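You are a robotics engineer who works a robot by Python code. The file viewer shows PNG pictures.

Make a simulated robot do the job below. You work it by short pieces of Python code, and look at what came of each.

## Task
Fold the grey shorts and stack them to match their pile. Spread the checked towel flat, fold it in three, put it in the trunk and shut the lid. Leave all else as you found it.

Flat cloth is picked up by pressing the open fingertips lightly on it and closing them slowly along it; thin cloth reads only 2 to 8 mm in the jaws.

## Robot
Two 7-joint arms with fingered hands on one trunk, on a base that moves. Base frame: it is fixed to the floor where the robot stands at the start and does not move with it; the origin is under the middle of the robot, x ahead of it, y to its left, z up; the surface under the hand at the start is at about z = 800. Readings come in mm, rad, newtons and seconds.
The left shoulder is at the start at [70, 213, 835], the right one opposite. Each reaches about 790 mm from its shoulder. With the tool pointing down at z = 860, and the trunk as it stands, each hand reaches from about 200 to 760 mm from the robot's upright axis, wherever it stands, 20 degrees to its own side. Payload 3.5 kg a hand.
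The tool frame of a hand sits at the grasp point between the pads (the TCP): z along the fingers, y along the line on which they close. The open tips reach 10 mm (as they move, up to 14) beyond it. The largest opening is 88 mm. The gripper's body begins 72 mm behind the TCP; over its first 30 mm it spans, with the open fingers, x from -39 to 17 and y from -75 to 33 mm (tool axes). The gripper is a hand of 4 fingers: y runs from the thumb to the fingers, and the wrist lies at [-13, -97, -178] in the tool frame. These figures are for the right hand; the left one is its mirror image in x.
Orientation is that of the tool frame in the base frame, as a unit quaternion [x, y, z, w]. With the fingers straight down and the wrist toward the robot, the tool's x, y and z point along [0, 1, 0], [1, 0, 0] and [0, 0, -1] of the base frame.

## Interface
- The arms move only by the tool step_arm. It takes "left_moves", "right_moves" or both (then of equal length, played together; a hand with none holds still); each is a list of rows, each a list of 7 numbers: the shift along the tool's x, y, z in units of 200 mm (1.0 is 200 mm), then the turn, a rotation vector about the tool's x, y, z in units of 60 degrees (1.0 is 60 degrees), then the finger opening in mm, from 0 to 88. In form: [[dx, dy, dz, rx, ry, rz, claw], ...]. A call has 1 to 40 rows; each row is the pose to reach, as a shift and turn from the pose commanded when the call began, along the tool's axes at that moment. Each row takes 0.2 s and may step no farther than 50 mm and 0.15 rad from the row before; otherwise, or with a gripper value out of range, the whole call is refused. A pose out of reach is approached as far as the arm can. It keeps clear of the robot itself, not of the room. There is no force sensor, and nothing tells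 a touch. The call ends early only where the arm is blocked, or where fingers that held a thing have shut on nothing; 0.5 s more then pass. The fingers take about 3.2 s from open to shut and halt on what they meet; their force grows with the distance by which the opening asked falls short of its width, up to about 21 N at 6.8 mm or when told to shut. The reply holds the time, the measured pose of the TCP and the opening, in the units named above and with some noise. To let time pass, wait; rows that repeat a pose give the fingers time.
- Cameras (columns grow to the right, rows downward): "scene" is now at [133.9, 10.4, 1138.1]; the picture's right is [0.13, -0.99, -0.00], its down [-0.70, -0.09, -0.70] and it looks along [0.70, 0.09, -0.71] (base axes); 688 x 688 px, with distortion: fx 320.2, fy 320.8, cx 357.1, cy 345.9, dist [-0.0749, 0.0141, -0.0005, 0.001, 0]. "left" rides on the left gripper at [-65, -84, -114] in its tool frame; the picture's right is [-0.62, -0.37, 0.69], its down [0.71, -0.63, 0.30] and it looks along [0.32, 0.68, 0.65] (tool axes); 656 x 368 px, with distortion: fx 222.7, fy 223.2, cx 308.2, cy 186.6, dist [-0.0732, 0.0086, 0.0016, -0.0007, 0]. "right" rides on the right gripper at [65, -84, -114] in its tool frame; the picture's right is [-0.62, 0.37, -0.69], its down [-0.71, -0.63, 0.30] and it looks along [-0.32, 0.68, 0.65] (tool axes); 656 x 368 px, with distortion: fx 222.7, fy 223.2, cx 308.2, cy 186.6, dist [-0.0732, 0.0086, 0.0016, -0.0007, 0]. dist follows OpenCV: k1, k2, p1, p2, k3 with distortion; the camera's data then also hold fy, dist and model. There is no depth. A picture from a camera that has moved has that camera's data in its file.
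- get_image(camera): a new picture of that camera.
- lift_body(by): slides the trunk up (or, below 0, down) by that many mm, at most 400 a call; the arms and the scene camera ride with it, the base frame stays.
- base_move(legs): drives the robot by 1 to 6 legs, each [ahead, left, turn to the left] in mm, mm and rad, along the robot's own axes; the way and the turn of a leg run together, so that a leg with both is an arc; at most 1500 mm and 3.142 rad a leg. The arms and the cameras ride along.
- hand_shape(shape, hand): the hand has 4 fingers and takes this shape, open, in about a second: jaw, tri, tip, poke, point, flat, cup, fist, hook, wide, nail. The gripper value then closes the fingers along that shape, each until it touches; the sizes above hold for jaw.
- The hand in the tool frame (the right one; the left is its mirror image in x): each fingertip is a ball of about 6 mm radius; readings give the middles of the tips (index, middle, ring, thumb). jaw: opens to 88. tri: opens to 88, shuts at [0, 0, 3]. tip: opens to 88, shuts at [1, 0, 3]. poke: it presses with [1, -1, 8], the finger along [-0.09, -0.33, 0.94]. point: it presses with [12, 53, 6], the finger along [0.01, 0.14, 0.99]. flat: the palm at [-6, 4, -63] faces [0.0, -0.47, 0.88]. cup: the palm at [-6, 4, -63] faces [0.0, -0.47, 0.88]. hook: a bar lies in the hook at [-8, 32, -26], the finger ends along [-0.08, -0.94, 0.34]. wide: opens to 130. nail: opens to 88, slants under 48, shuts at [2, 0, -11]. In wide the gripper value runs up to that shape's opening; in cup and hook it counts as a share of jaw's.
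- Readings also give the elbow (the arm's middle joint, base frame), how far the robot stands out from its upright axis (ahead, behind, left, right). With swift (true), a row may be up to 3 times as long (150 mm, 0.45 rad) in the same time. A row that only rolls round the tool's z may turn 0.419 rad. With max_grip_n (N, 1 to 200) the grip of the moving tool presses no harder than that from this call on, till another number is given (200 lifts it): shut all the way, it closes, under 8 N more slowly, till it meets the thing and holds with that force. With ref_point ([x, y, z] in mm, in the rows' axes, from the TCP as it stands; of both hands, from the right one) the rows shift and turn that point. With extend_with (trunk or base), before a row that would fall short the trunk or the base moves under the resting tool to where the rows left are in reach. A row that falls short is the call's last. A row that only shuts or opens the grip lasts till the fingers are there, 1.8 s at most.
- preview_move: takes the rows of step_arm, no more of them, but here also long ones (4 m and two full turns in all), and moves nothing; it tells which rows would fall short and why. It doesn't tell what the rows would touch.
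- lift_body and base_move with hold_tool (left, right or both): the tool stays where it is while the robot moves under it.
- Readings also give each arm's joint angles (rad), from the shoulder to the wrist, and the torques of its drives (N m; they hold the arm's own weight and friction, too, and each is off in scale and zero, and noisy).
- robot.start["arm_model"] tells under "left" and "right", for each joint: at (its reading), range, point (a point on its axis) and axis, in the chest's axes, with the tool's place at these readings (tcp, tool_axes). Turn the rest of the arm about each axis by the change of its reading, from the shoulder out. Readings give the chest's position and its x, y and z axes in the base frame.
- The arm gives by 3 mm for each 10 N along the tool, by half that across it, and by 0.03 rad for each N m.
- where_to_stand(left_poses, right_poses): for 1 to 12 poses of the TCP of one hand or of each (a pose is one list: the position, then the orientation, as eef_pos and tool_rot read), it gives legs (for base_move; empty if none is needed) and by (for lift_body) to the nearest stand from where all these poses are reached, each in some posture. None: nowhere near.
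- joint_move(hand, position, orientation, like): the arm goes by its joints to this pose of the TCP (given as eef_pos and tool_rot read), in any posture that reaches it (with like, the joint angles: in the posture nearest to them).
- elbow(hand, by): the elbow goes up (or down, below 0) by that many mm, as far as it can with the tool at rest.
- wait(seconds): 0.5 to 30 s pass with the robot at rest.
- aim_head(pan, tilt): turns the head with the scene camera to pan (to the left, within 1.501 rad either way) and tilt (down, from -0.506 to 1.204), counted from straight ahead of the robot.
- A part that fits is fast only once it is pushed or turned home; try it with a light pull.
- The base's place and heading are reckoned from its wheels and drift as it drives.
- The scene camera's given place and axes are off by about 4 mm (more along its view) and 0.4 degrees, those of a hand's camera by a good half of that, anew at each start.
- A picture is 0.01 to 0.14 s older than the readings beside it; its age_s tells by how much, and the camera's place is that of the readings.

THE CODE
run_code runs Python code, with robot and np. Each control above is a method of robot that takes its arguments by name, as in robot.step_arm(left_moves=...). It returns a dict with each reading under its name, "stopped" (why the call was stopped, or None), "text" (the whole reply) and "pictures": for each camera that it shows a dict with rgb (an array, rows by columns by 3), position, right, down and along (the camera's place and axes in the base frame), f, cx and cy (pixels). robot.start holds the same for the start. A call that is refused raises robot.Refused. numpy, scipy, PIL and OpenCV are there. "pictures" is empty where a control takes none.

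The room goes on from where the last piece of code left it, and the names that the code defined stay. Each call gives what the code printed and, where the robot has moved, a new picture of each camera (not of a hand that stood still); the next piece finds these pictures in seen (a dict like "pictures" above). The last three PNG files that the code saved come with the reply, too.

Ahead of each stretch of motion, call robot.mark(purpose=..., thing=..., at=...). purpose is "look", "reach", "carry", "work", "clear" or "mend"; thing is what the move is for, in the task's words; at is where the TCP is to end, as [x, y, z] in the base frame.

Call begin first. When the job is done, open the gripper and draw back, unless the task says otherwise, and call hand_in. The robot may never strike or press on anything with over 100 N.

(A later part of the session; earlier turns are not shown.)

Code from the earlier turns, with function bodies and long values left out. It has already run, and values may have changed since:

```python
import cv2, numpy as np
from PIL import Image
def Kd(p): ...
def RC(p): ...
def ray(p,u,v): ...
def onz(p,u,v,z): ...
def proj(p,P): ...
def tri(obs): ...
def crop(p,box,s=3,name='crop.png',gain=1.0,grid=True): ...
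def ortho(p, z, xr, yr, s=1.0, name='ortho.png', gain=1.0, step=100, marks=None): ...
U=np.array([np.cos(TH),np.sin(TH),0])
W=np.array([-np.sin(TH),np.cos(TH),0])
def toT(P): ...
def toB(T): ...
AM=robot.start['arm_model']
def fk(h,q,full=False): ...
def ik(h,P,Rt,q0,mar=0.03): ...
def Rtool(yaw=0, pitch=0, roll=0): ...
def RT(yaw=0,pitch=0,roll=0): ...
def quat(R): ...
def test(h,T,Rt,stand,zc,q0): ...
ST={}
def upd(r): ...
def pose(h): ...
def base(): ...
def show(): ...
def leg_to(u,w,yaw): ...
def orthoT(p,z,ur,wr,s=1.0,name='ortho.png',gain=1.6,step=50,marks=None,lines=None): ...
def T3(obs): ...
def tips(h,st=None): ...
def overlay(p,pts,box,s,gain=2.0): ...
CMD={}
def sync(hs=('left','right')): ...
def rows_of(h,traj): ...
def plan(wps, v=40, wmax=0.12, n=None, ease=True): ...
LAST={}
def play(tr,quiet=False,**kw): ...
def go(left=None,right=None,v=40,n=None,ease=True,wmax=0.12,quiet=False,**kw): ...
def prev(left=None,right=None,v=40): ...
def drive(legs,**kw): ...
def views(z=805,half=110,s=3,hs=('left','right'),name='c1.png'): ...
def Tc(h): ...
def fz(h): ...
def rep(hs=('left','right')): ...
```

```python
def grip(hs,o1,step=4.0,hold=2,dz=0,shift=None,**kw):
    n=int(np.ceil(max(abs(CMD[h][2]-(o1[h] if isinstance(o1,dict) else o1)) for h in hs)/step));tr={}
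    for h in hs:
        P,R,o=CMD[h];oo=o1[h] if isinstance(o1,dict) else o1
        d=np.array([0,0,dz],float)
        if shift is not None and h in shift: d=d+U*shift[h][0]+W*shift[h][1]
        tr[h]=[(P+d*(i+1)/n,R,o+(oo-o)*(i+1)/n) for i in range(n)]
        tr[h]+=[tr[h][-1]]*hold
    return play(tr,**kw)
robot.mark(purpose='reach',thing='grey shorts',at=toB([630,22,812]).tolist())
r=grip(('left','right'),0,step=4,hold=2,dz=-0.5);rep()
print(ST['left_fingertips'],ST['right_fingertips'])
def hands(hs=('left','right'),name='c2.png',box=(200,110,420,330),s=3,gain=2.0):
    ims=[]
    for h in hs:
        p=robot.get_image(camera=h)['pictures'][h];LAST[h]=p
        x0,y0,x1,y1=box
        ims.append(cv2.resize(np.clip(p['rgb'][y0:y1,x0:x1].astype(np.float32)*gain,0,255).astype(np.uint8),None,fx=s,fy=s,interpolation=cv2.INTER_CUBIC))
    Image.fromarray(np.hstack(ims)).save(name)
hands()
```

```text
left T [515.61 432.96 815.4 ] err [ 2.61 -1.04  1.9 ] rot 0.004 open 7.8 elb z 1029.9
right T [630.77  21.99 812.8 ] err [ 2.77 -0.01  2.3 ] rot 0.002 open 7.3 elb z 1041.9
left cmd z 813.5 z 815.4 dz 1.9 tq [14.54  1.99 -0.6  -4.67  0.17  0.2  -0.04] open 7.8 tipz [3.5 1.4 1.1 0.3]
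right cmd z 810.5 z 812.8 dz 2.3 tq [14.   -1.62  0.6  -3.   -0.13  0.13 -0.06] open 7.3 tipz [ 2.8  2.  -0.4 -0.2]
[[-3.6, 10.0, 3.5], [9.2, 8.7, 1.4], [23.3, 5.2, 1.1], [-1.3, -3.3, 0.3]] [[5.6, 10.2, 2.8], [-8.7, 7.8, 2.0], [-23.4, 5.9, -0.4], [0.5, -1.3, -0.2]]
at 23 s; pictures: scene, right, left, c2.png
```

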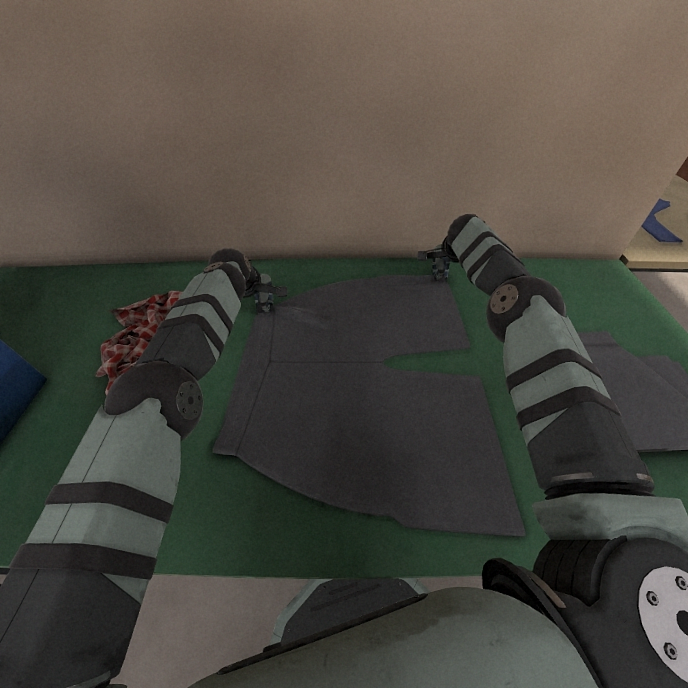

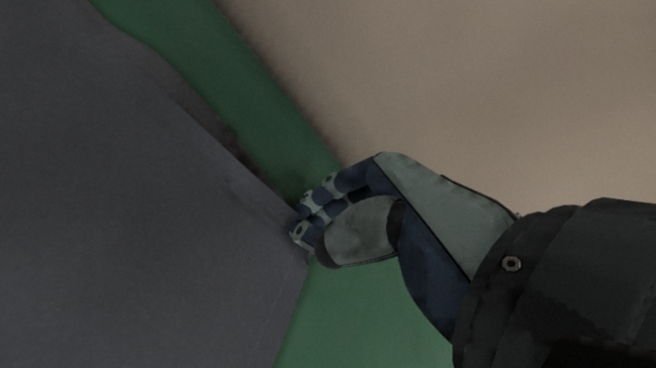

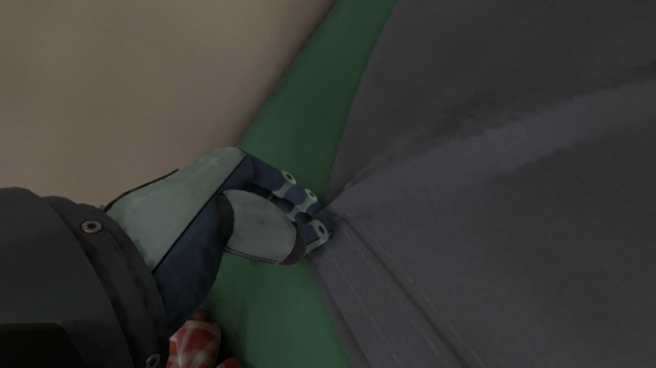

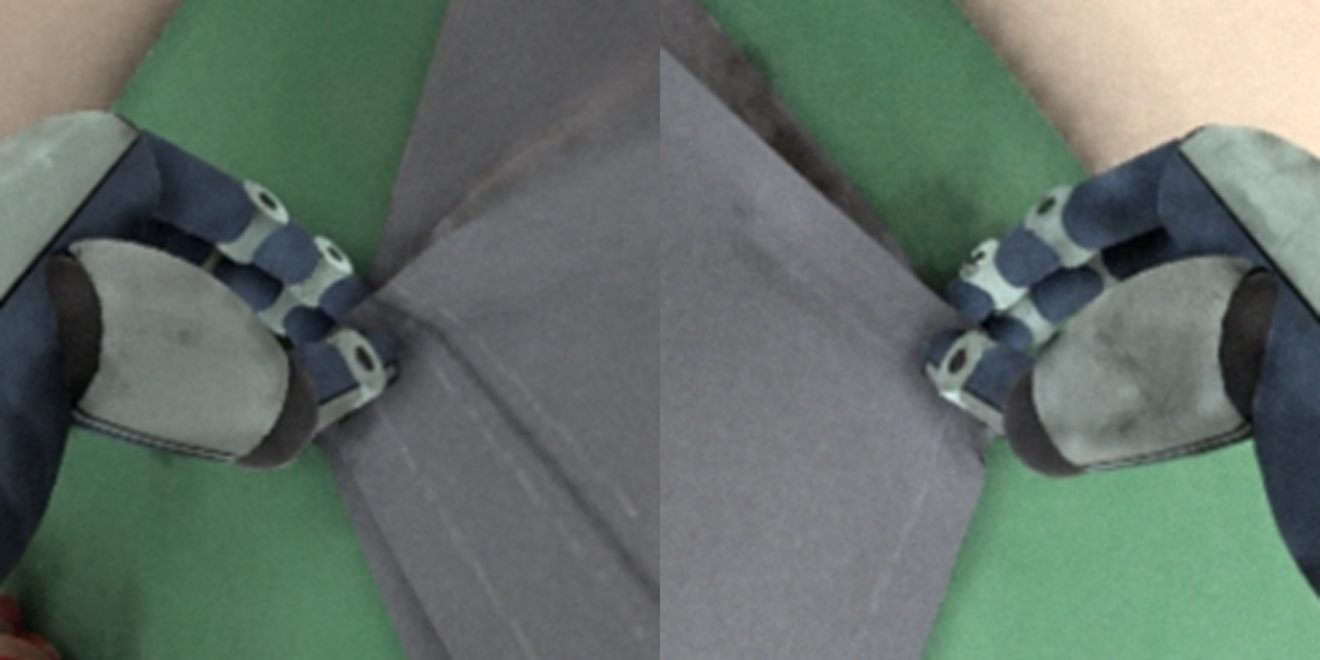

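```python
UC=361
def arc(r,a,w,z0=813): return [UC+r*np.cos(np.radians(a)),w,z0+r*np.sin(np.radians(a))]
robot.mark(purpose='work',thing='grey shorts',at=toB([97,22,825]).tolist())
r=go(left=[(arc(150,12,434),None,None),(arc(146,25,434),None,None),(arc(142,42,434),None,None)],right=[(arc(264,12,22),None,None),(arc(258,25,22),None,None),(arc(250,42,22),None,None)],v=28)
hands()
```

```text
left T [467.32 434.17 907.7 ] err [ 0.8   0.17 -0.32] rot 0.004 open 5.3 elb z 1162.3
right T [545.96  22.61 981.4 ] err [-0.82  0.61  1.12] rot 0.003 open 2.2 elb z 1185.2
at 26 s; pictures: scene, right, left, c2.png
```

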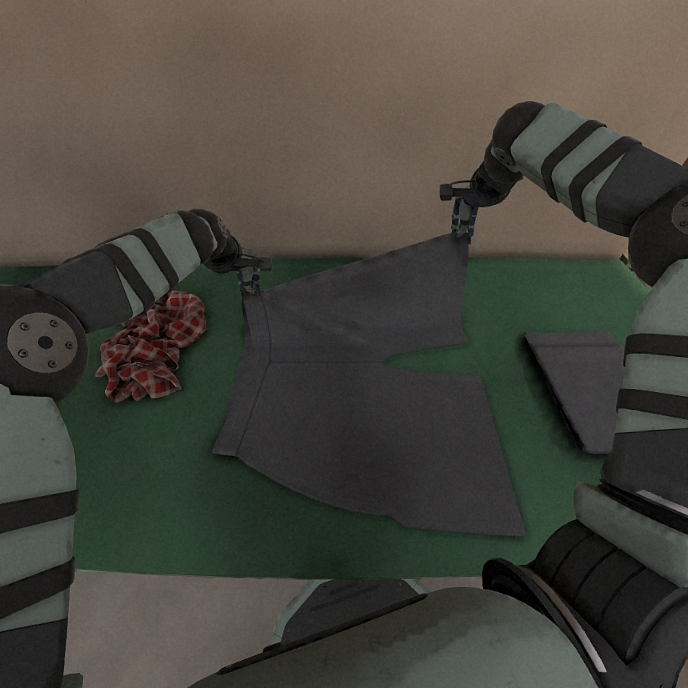

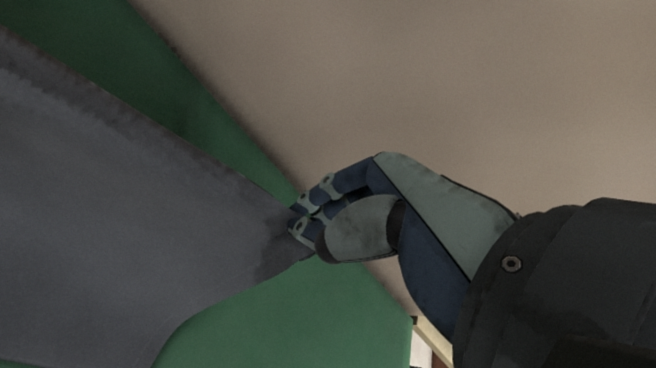

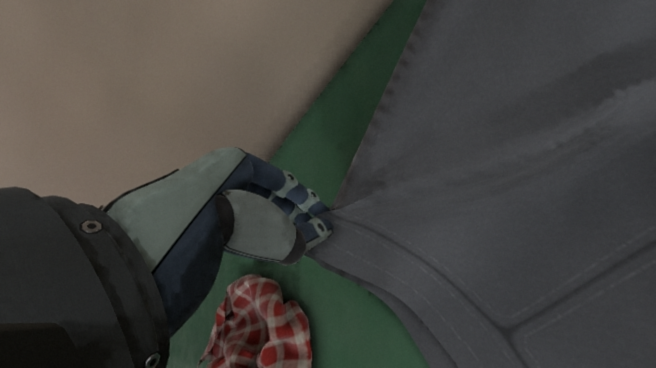

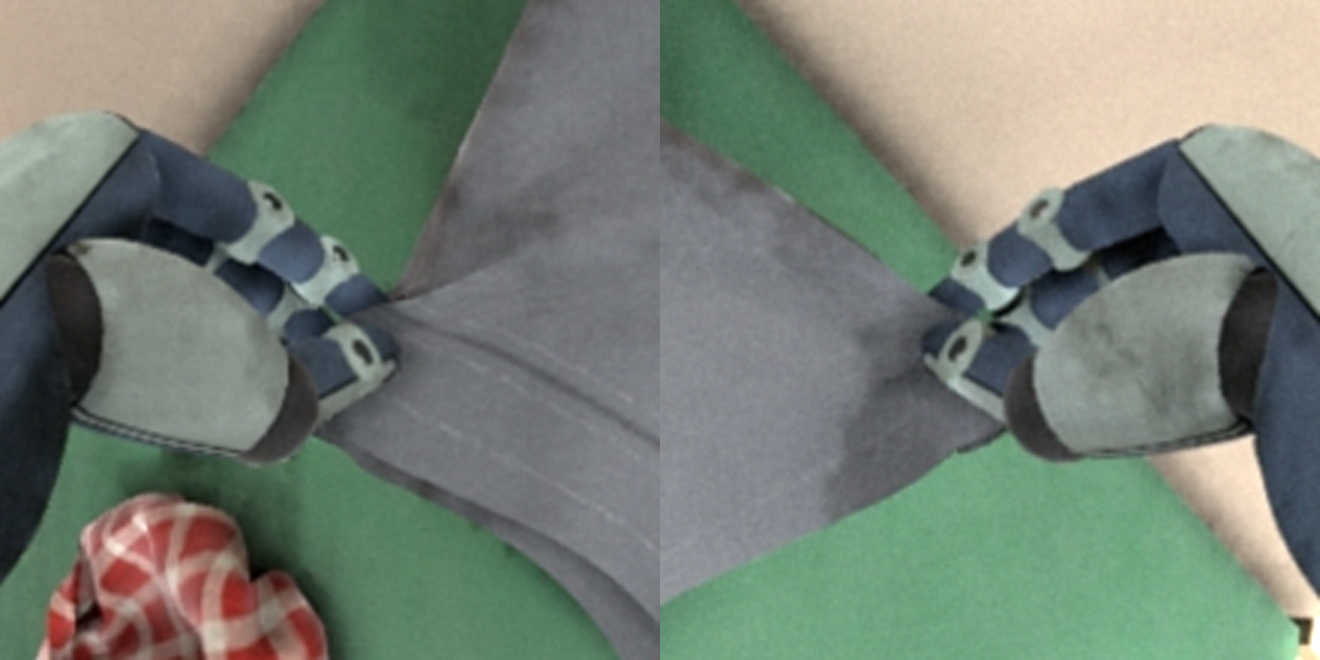

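```python
L=[(arc(140,65,434),None,None),(arc(140,90,434),None,None),(arc(142,115,434),None,None)];R_=[(arc(250,65,22),None,None),(arc(250,90,22),None,None),(arc(254,115,22),None,None)]
prev(L,R_)
r=go(left=L,right=R_,v=32)
show()
```

```text
9 rows: right hand would fall short: row 7, 8, 9 (row 7: joint 1, 5 at its end (1 is at the shoulder); short by 37.0 mm and 0.0 rad; the last pose is in reach with the trunk moved by -100.0 mm; with extend_with the robot looks for a place from which the rows are in reach)
left fingertips at the last pose, as now bent (base frame): [[807.0, 144.0, 939.0], [811.0, 158.0, 940.0], [812.0, 173.0, 942.0], [797.0, 152.0, 942.0]]
right fingertips at the last pose, as now bent (base frame): [[617.0, -211.0, 1039.0], [608.0, -224.0, 1041.0], [599.0, -236.0, 1043.0], [607.0, -211.0, 1043.0]]
left T [337.39 434.23 952.3 ] err [36.4   0.23 10.6 ] rot 0.006 open 5.3 elb z 1259.1
right T [ 340.83   23.73 1061.9 ] err [87.17  1.73 18.7 ] rot 0.003 open 2.2 elb z 1215.0
t: 29.3
left_eef_pos: [834.5, 138.5, 952.3]
left_tool_rot: [0.827, 0.562, 0.002, -0.002]
left_opening: 5.3
left_shape: jaw
left_fingertips: [[-5.0, 8.9, 2.5], [8.9, 8.3, 2.0], [22.6, 3.4, 0.1], [-1.2, -3.1, 0.6]]
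left_joint angles: [2.623, 0.117, 0.557, 1.717, 0.394, -0.304, -0.23]
left_joint torques: [11.34, 2.03, 0.83, -5.28, -0.16, 0.67, -0.06]
left_elbow: [529.7, 334.0, 1259.1]
right_eef_pos: [687.5, -244.8, 1061.9]
right_tool_rot: [0.826, 0.564, 0.001, -0.001]
right_opening: 2.2
right_shape: jaw
right_fingertips: [[6.8, 9.6, 4.1], [-8.9, 6.9, 2.0], [-22.7, 2.0, 0.0], [2.7, -0.3, -0.3]]
right_joint angles: [2.967, 0.871, 0.829, 1.881, 1.463, -0.295, -0.501]
right_joint torques: [5.92, -8.11, 4.41, -3.11, -0.48, 0.61, -0.04]
right_elbow: [367.0, -312.0, 1215.0]
right hand out of reach, approached as far as the arm can: row 9 (row 9: joint 1, 5 at its end (1 is at the shoulder); short by 22.0 mm and 0.0 rad)
left joints allow a turn about the tool's z of: [1.745, -0.873]
right joints allow a turn about the tool's z of: [0.0, -2.618]
trunk travel left (down, up): [-578.0, 262.0]
robot x, y, heading: [274.9, 119.4, -0.074]
stands out: [600.0, 260.0, 300.0, 500.0]
chest position: [277.7, 119.6, 1014.7]
chest axes: [[0.997, -0.0773, -0.0026], [0.0773, 0.997, 0.0011], [0.0025, -0.0013, 1.0]]
head pan, tilt: [-0.302, 0.848]
t 29.3 base T [-176.42  211.7 ] yaw 17.2 chest z 1014.7
  left [337.39 434.23 952.3 ] open 5.3 elbow [ -17.81  504.65 1259.1 ] q [ 2.62  0.12  0.56  1.72  0.39 -0.3  -0.23]
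  right [ 340.83   23.73 1061.9 ] open 2.2 elbow [  67.14 -156.08 1215.  ] q [ 2.97  0.87  0.83  1.88  1.46 -0.29 -0.5 ]
at 29 s; pictures: scene, right, left
```

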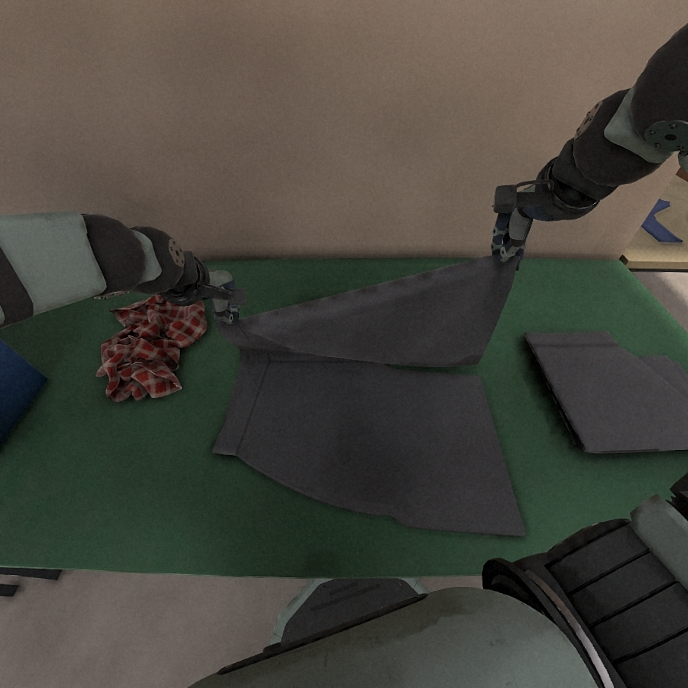

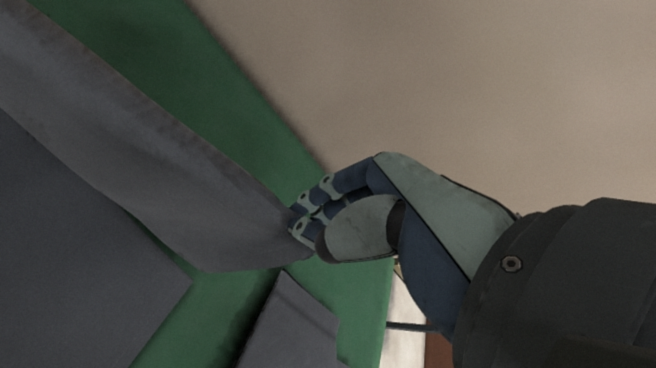

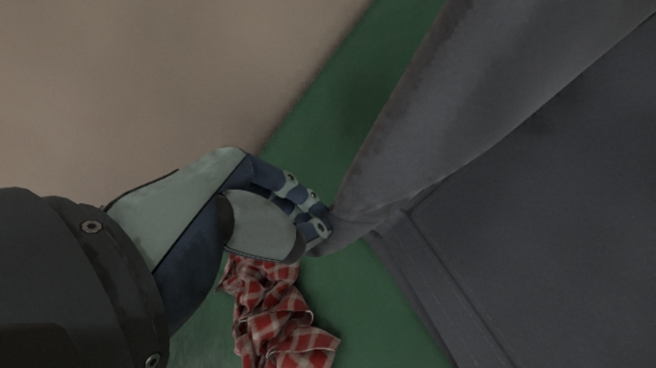

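```python
sync()
P5=dict(seen)
crop(P5['scene'],(190,220,560,420),3.4,'c1.png',gain=2.2)
crop(P5['left'],(280,0,656,300),3.2,'c2.png',gain=2.2)
crop(P5['right'],(0,0,400,330),3,'c3.png',gain=2.2)
for c in P5: print(c,toT(P5[c]['position']),proj(P5[c],[toB([361,w,803]) for w in (467,400,175,-14)]))
```

```text
scene [ -46.23  227.11 1312.6 ] [[239.57 360.67]
 [271.75 360.63]
 [381.82 360.29]
 [473.53 359.79]]
right [ 258.18   87.73 1175.5 ] [[-10000.   -10000.  ]
 [   -54.93     35.13]
 [   107.89    177.39]
 [   210.07    263.71]]
left [ 254.22  368.66 1066.2 ] [[   374.28    252.28]
 [   414.8     216.15]
 [   586.2      52.32]
 [-10000.   -10000.  ]]
at 29 s; pictures: c1.png, c2.png, c3.png
```

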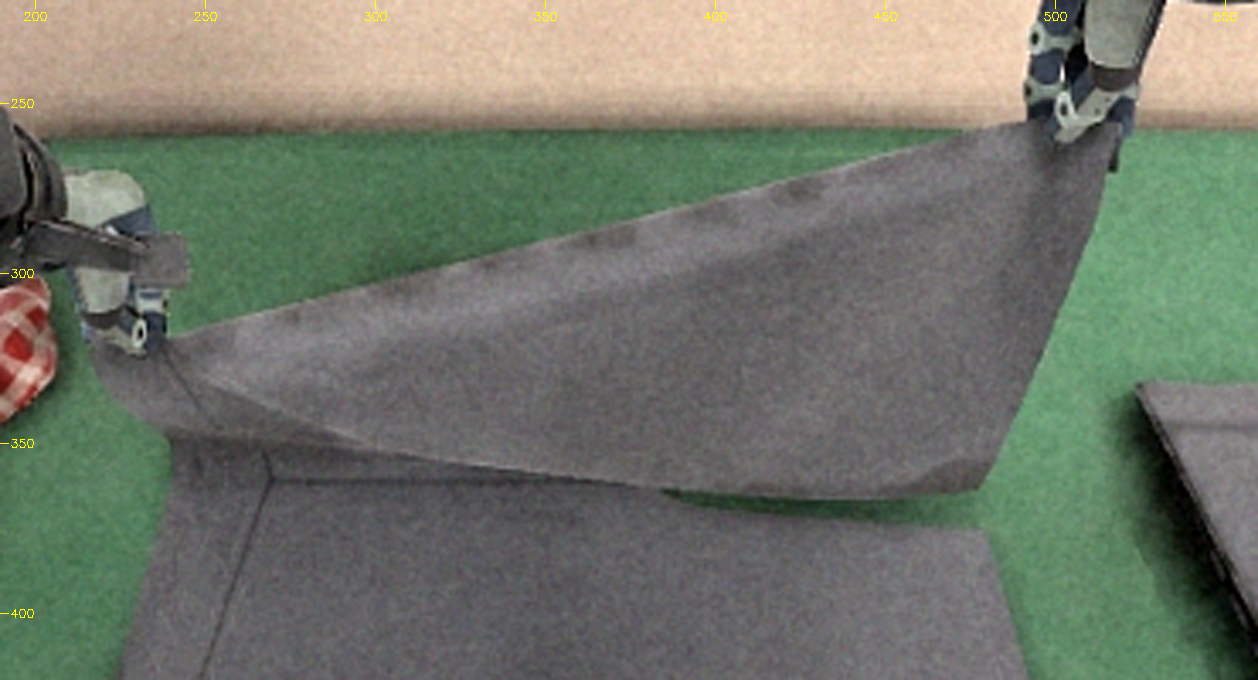

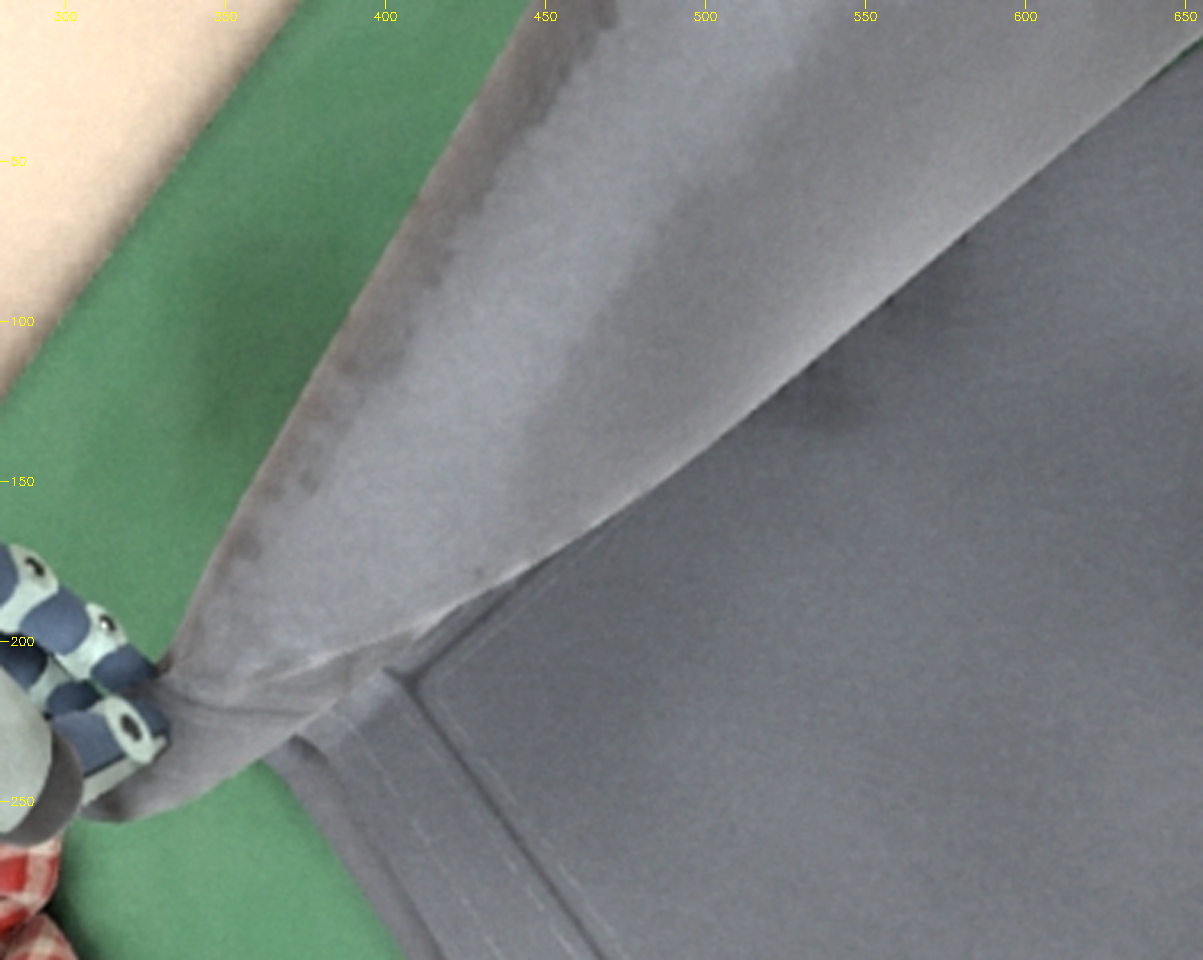

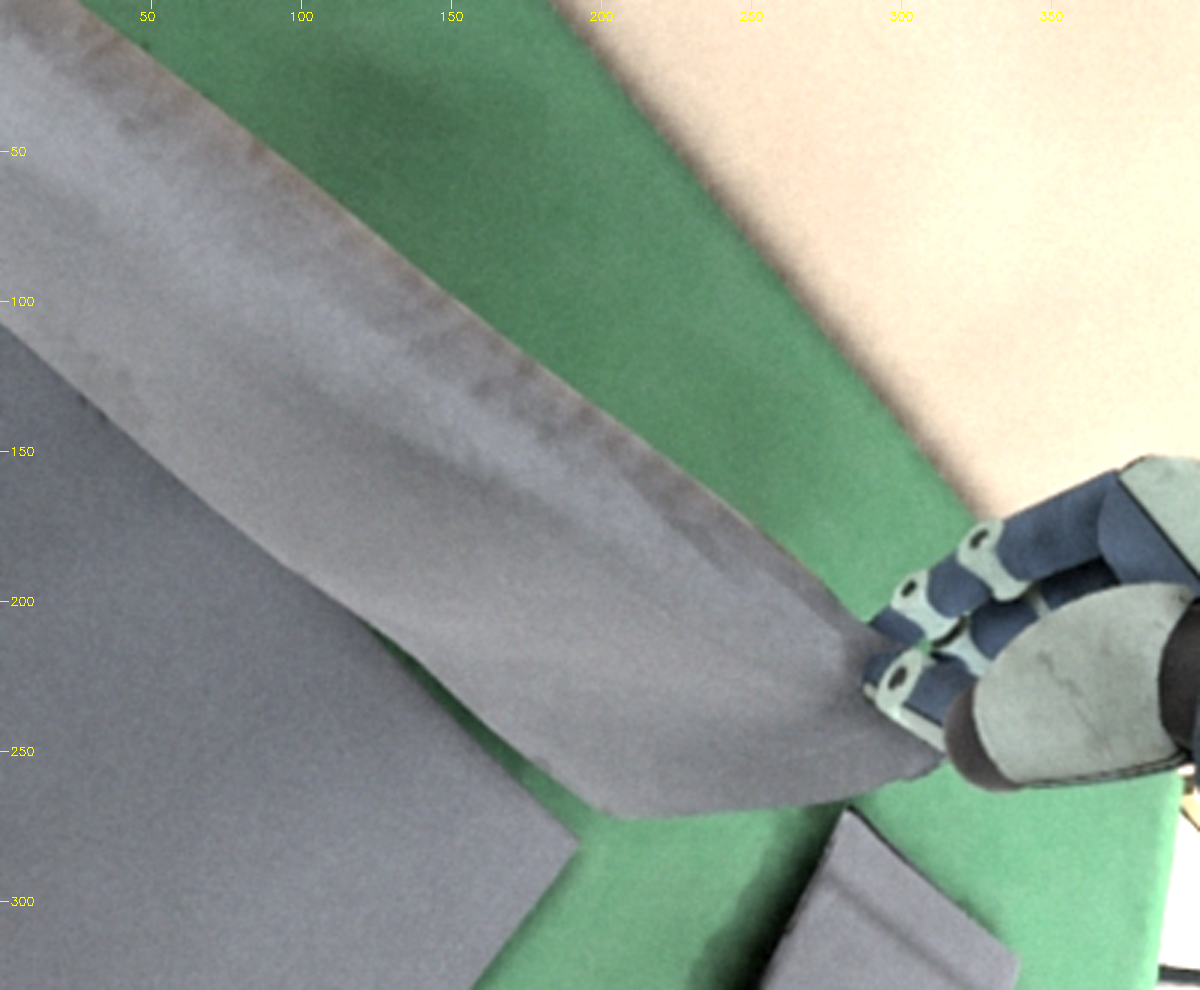

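```python
def track(h,path,stand,zc,q0):
    q=np.array(q0);out=[]
    for T,R in path:
        q,e,er,el=test(h,T,R,stand,zc,q);rg=np.array(AM[h]['range'])
        out.append((np.array(T).round(),float(e),float(er),q.round(2),el.round(),round(float(np.minimum(q-rg[:,0],rg[:,1]-q).min()),2)))
    return out
for st,zc in [((-320,230,0),1015),((-330,230,0),1115)]:
    print(st,zc)
    for o in track('right',[(arc(255,a,22),RT()) for a in (95,115,135,155,178)],st,zc,ST['right_joint angles']):print(' R',*o)
    for o in track('left',[(arc(145,a,434),RT()) for a in (95,115,135,155,178)],st,zc,ST['left_joint angles']):print(' L',*o)
```

```text
(-320, 230, 0) 1015
 R [ 339.   22. 1067.] 0.0 0.0 [ 2.37  0.14  0.58  0.79  0.88 -0.75 -0.72] [ -31.   -8. 1211.] 0.54
 R [ 253.   22. 1044.] 0.0 0.0 [ 2.64  0.41  0.7   1.48  0.91 -0.45 -0.52] [-100.  -83. 1249.] 0.33
 R [181.  22. 993.] 0.0 0.0 [ 2.77  0.59  0.71  1.94  0.92 -0.24 -0.34] [-138. -131. 1245.] 0.2
 R [130.  22. 921.] 0.0 0.0 [ 2.76  0.69  0.66  2.27  0.91 -0.   -0.18] [-142. -157. 1229.] 0.21
 R [106.  22. 822.] 0.0 0.0 [ 2.52  0.69  0.59  2.41  0.83  0.37 -0.12] [ -94. -159. 1194.] 0.1
 L [348. 434. 957.] 0.0 0.0 [ 2.37  0.16  0.34  1.18  0.41 -0.52 -0.32] [ -28.  481. 1206.] 0.56
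 L [300. 434. 944.] 0.0 0.0 [ 2.51  0.23  0.35  1.5   0.43 -0.36 -0.28] [ -60.  502. 1233.] 0.46
 L [258. 434. 916.] 0.0 0.0 [ 2.58  0.29  0.34  1.74  0.43 -0.2  -0.23] [ -77.  518. 1243.] 0.39
 L [230. 434. 874.] 0.0 0.0 [ 2.57  0.32  0.33  1.9   0.42 -0.03 -0.2 ] [ -76.  527. 1238.] 0.4
 L [216. 434. 818.] 0.0 0.0 [ 2.46  0.33  0.31  1.97  0.38  0.14 -0.19] [ -52.  530. 1217.] 0.51
(-330, 230, 0) 1115
 R [ 339.   22. 1067.] 0.0 0.0 [ 2.24  0.31  0.79  1.04  0.88 -0.38 -0.71] [ -24.  -52. 1278.] 0.58
 R [ 253.   22. 1044.] 0.0 0.0 [ 2.41  0.55  0.83  1.62  0.93 -0.14 -0.51] [ -72. -118. 1299.] 0.54
 R [181.  22. 993.] 0.0 0.0 [ 2.46  0.7   0.81  2.03  0.95  0.08 -0.34] [ -96. -156. 1290.] 0.48
 R [130.  22. 921.] 0.0 0.0 [ 2.37  0.76  0.74  2.27  0.91  0.34 -0.22] [ -88. -171. 1265.] 0.24
 R [106.  22. 822.] 0.0 0.0 [ 2.08  0.75  0.65  2.28  0.74  0.68 -0.29] [ -51. -170. 1207.] 0.23
 L [348. 434. 957.] 0.0 0.0 [ 2.19  0.18  0.35  1.21  0.36 -0.31 -0.31] [  -8.  487. 1262.] 0.58
 L [300. 434. 944.] 0.0 0.0 [ 2.3   0.25  0.35  1.52  0.37 -0.14 -0.27] [ -29.  506. 1288.] 0.65
 L [258. 434. 916.] 0.0 0.0 [ 2.34  0.29  0.33  1.73  0.36  0.03 -0.24] [ -38.  519. 1294.] 0.63
 L [230. 434. 874.] 0.0 0.0 [ 2.29  0.31  0.31  1.85  0.34  0.19 -0.22] [ -30.  525. 1282.] 0.67
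 L [216. 434. 818.] 0.0 0.0 [ 2.15  0.3   0.3   1.85  0.29  0.33 -0.23] [  -9.  524. 1248.] 0.66
at 29 s; pictures: none, as the robot has not moved
```

```python
robot.mark(purpose='work',thing='grey shorts',at=toB([97,22,825]).tolist())
r=drive([leg_to(-330,230,0)],hold_tool='both')
if not r['stopped']:
    r=upd(robot.lift_body(by=110,hold_tool='both'));sync();show()
    r=upd(robot.aim_head(pan=0,tilt=0.85))
```

```text
t 33.3 base T [-331.13  232.97] yaw 0.0 chest z 1014.6
  left [338.76 437.57 951.7 ] open 5.3 elbow [ -40.34  487.09 1211.1 ] q [ 2.4   0.17  0.33  1.23  0.41 -0.48 -0.31]
  right [ 344.06   26.72 1062.8 ] open 2.2 elbow [ -23.68    6.89 1195.1 ] q [ 2.31  0.1   0.63  0.64  0.97 -0.76 -0.83]
t 35.5 base T [-331.13  232.97] yaw 0.0 chest z 1123.3
  left [338.91 437.74 950.4 ] open 5.3 elbow [ -10.71  495.62 1278.  ] q [ 2.22  0.2   0.33  1.33  0.34 -0.23 -0.28]
  right [ 343.36   26.87 1060.5 ] open 2.2 elbow [ -20.73  -56.1  1283.  ] q [ 2.23  0.33  0.83  1.09  0.89 -0.33 -0.7 ]
at 37 s; pictures: scene, right
```

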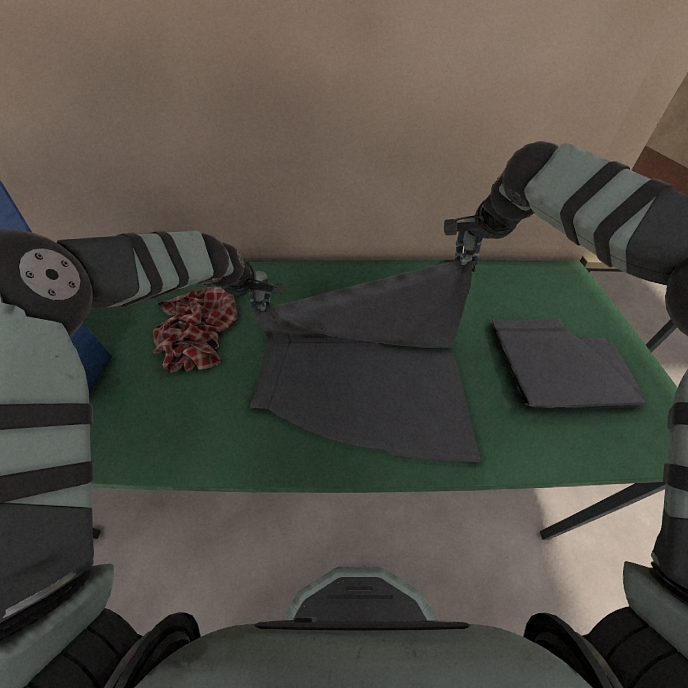

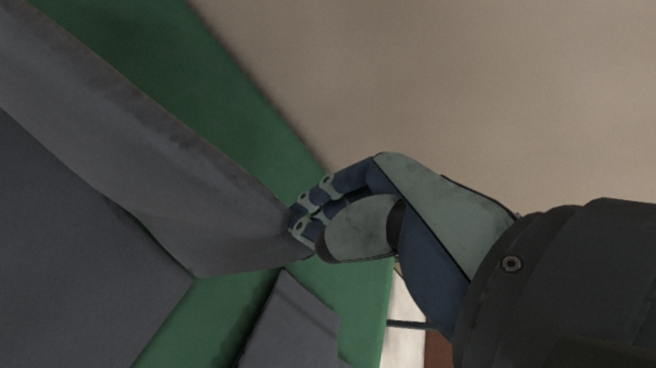

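```python
S6=seen['scene'];P6=dict(seen)
orthoT(S6,803,(-50,750),(-600,850),0.9,'o1.png',gain=2)
crop(S6,(470,295,670,430),6,'c1.png',gain=2)
```

```text
at 37 s; pictures: o1.png, c1.png
```

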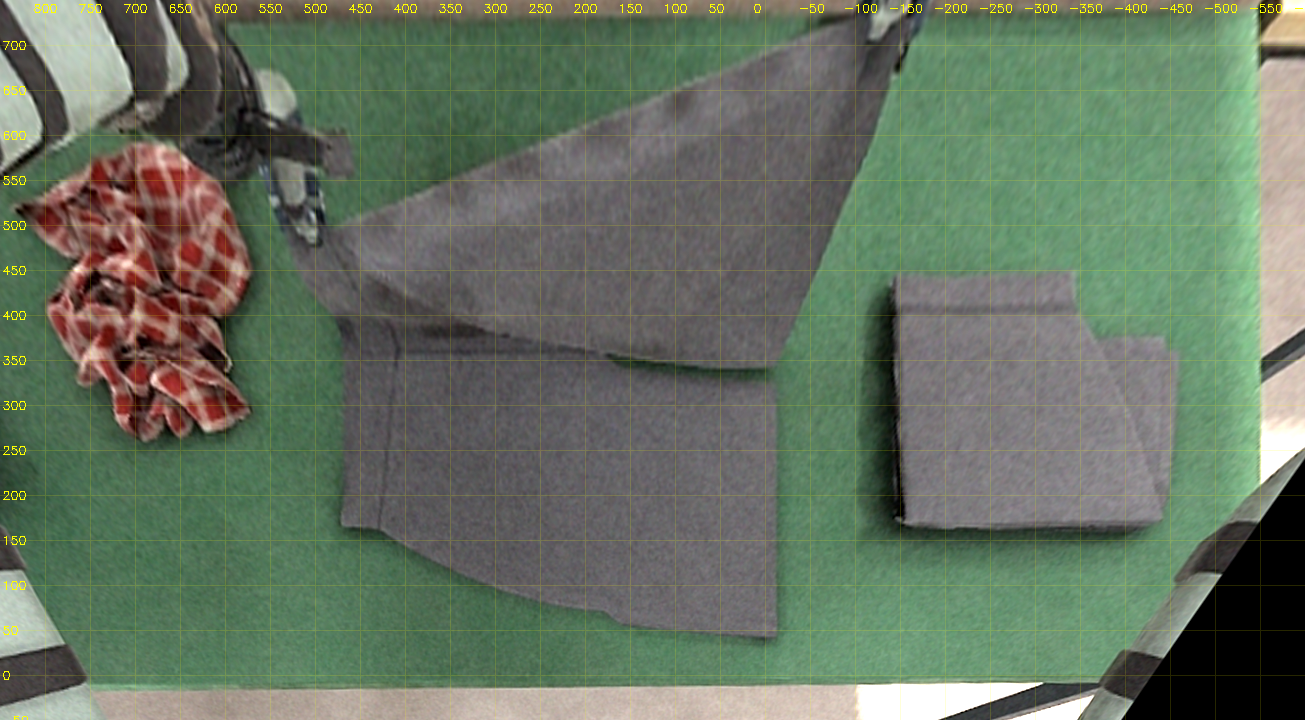

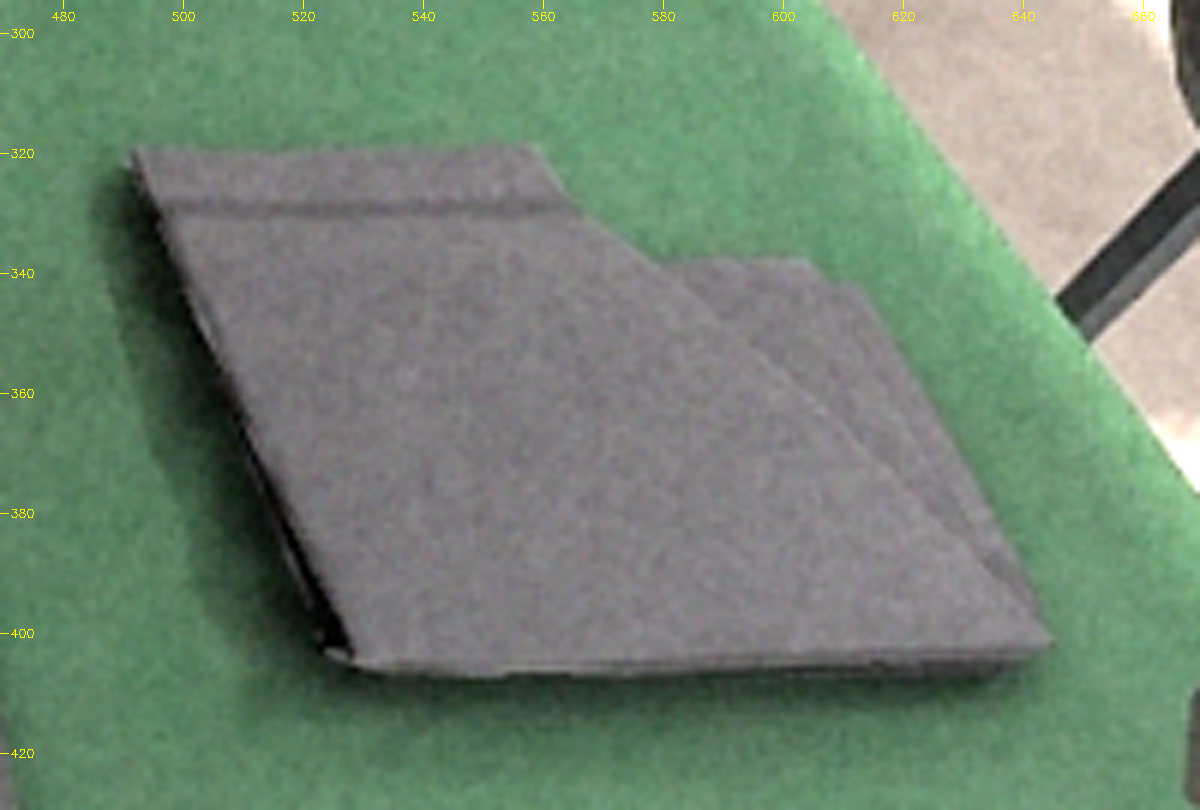

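```python
def ok(left=None,right=None,v=40):
    w={}
    if left is not None:w['left']=left
    if right is not None:w['right']=right
    tr=plan(w,v);N=len(next(iter(tr.values())));idx=np.unique(np.linspace(0,N-1,min(N,40)).round().astype(int))
    r=robot.preview_move(**{h+'_moves':rows_of(h,[t[i] for i in idx]) for h,t in tr.items()})
    good='every row is in reach' in r['text']
    if not good: print('PREVIEW',N,'rows:',r['text'])
    return good
def sgo(left=None,right=None,v=40,**kw):
    if ok(left,right,v): return go(left=left,right=right,v=v,**kw)
    raise RuntimeError('not in reach')
UC=360
L=[(arc(143,120,437),RT(),None),(arc(147,142,436),RT(8),None),([218,435,850],RT(0,12),None)]
L=[(arc(143,120,437),RT(0,4),None),(arc(147,142,436),RT(0,8),None),([218,435,850],RT(0,12),None)]
R_=[(arc(252,120,25),RT(0,4),None),(arc(260,142,24),RT(0,8),None),([98,23,868],RT(0,12),None)]
r=sgo(L,R_,v=30)
S=robot.get_image(camera='scene')['pictures']['scene']
orthoT(S,808,(-30,520),(-120,600),1.6,'o1.png',gain=2)
```

```text
left T [218.47 433.9  851.6 ] err [ 0.47 -1.1   1.6 ] rot 0.005 open 5.0 elb z 1271.1
right T [ 99.11  20.89 868.8 ] err [ 1.11 -2.11  0.8 ] rot 0.003 open 2.2 elb z 1214.9
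at 41 s; pictures: scene, right, left, o1.png
```

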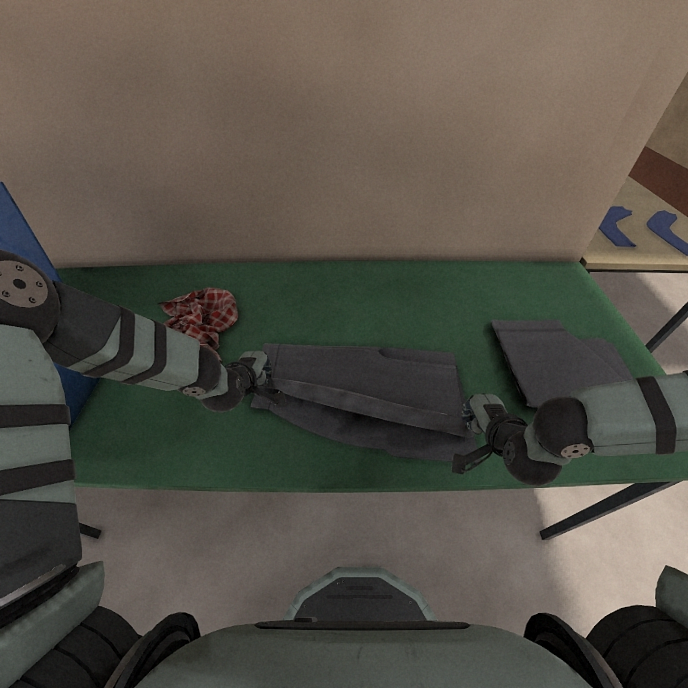

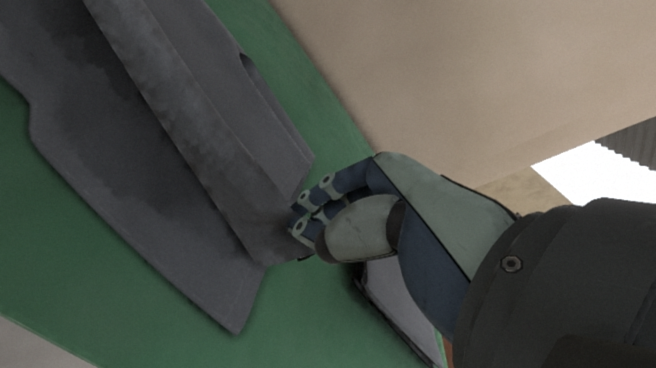

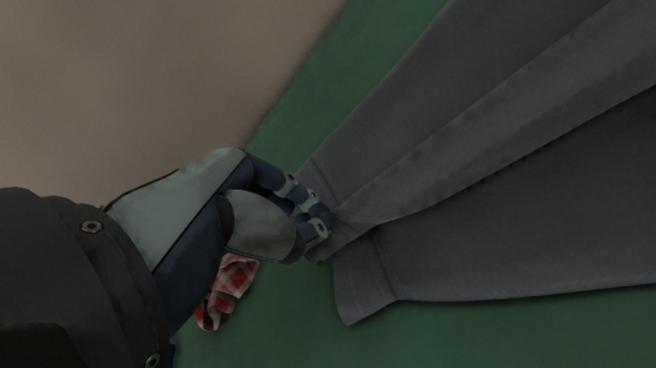

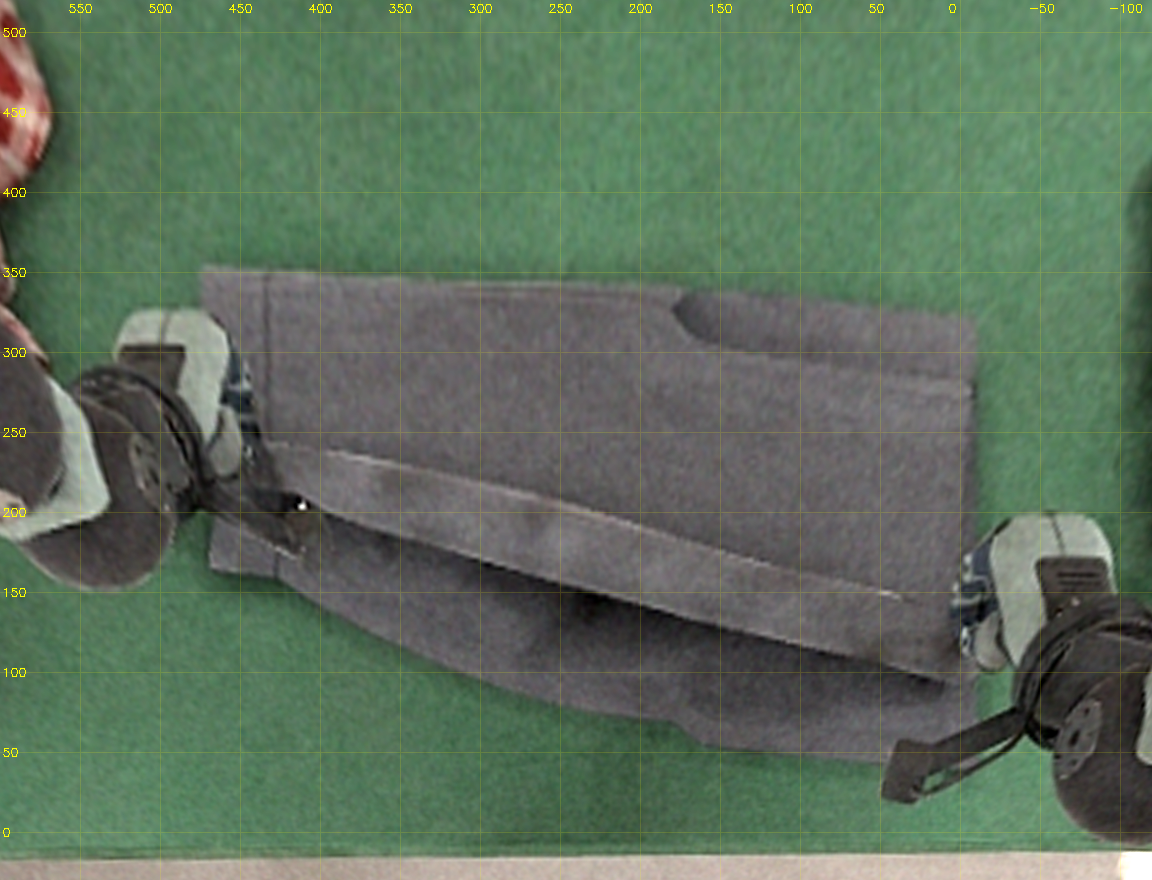

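```python
robot.mark(purpose='mend',thing='grey shorts',at=toB([368,24,1040]).tolist())
L=[([285,436,905],RT(0,6),None),([352,437,940],RT(0,0),None)]
R_=[([235,23,965],RT(0,6),None),([370,24,1040],RT(0,0),None)]
r=sgo(L,R_,v=30)
S=robot.get_image(camera='scene')['pictures']['scene']
orthoT(S,805,(-30,620),(-120,600),1.4,'o1.png',gain=2)
```

```text
left T [352.78 436.09 941.2 ] err [ 0.78 -0.91  1.2 ] rot 0.007 open 5.0 elb z 1264.9
right T [ 370.31   23.07 1040.4 ] err [ 0.31 -0.93  0.4 ] rot 0.004 open 2.2 elb z 1260.0
at 44 s; pictures: scene, right, left, o1.png
```

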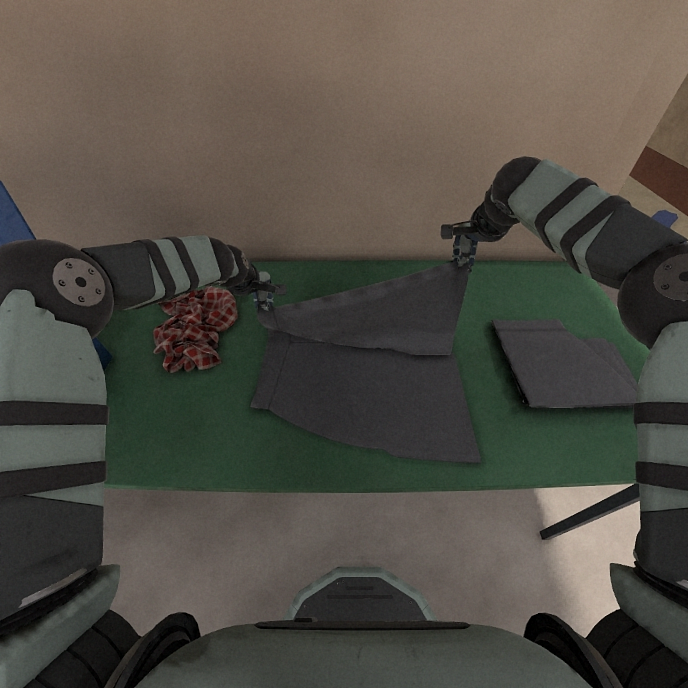

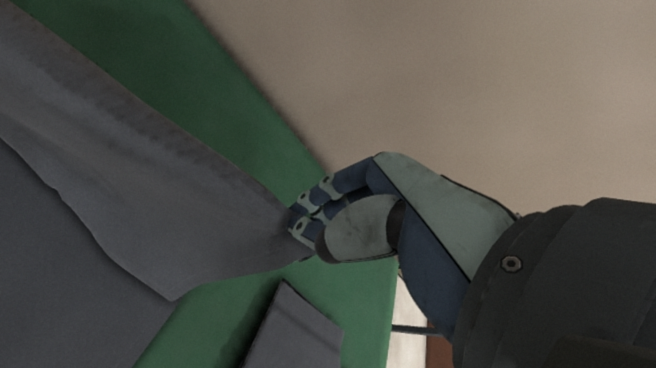

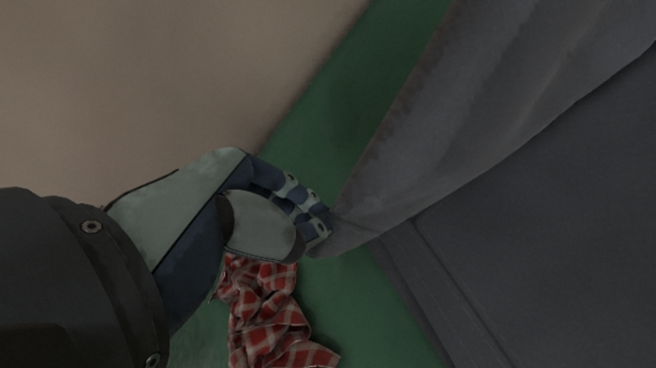

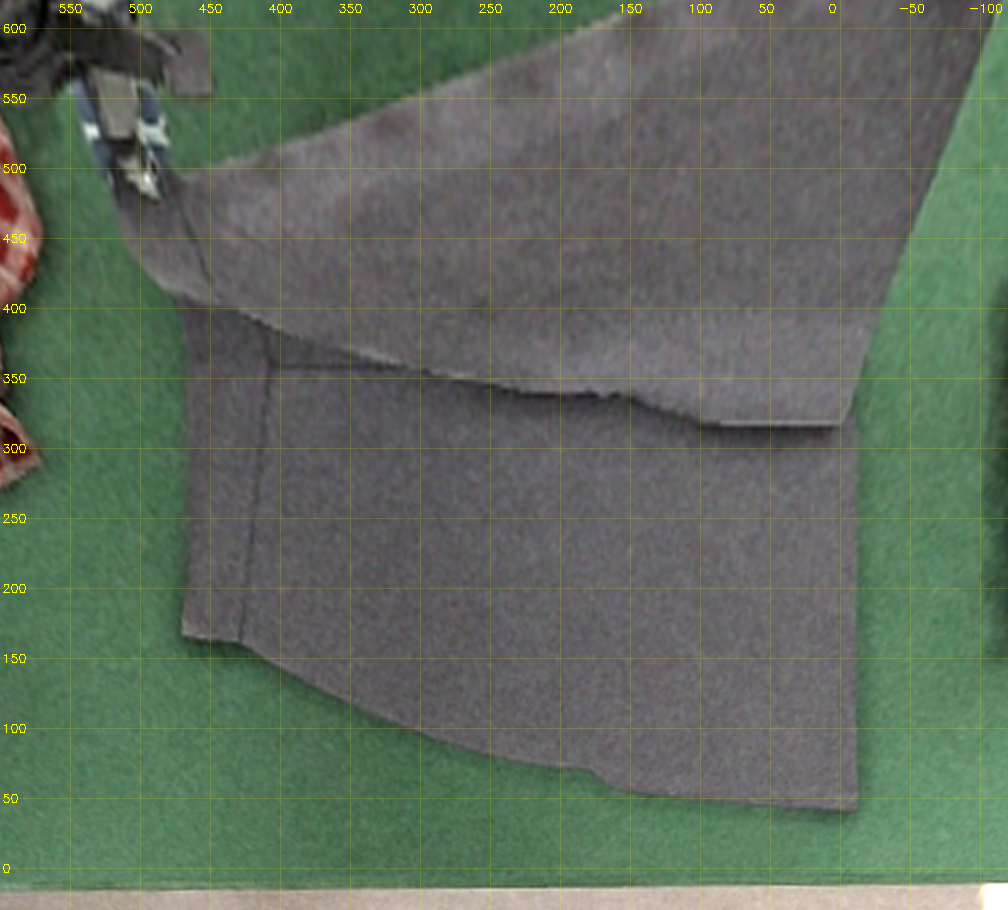

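```python
P7=dict(seen)
print(T3([(P7['scene'],451,354),(P7['right'],171,301)]), toT(ST['right_eef_pos']))
print(T3([(P6['scene'],451,347.5),(P6['right'],198,277)]))
print(T3([(P5['scene'],478,364),(P5['right'],203,271)]))
print('lower corner',T3([(P5['scene'],481,376),(P5['right'],193,280)]))
crop(P7['scene'],(240,250,500,400),5,'c1.png',gain=2.2)
crop(P7['right'],(0,60,400,368),3,'c2.png',gain=2.2)
```

```text
(array([317.62,  -0.37, 805.69]), [3.2, 3.2]) [ 370.31   23.07 1040.4 ]
(array([336.69,  -7.24, 807.66]), [0.3, 0.3])
(array([342.65, -12.36, 813.42]), [3.2, 3.2])
lower corner (array([326.99, -16.28, 795.64]), [6.4, 6.4])
at 44 s; pictures: c1.png, c2.png
```

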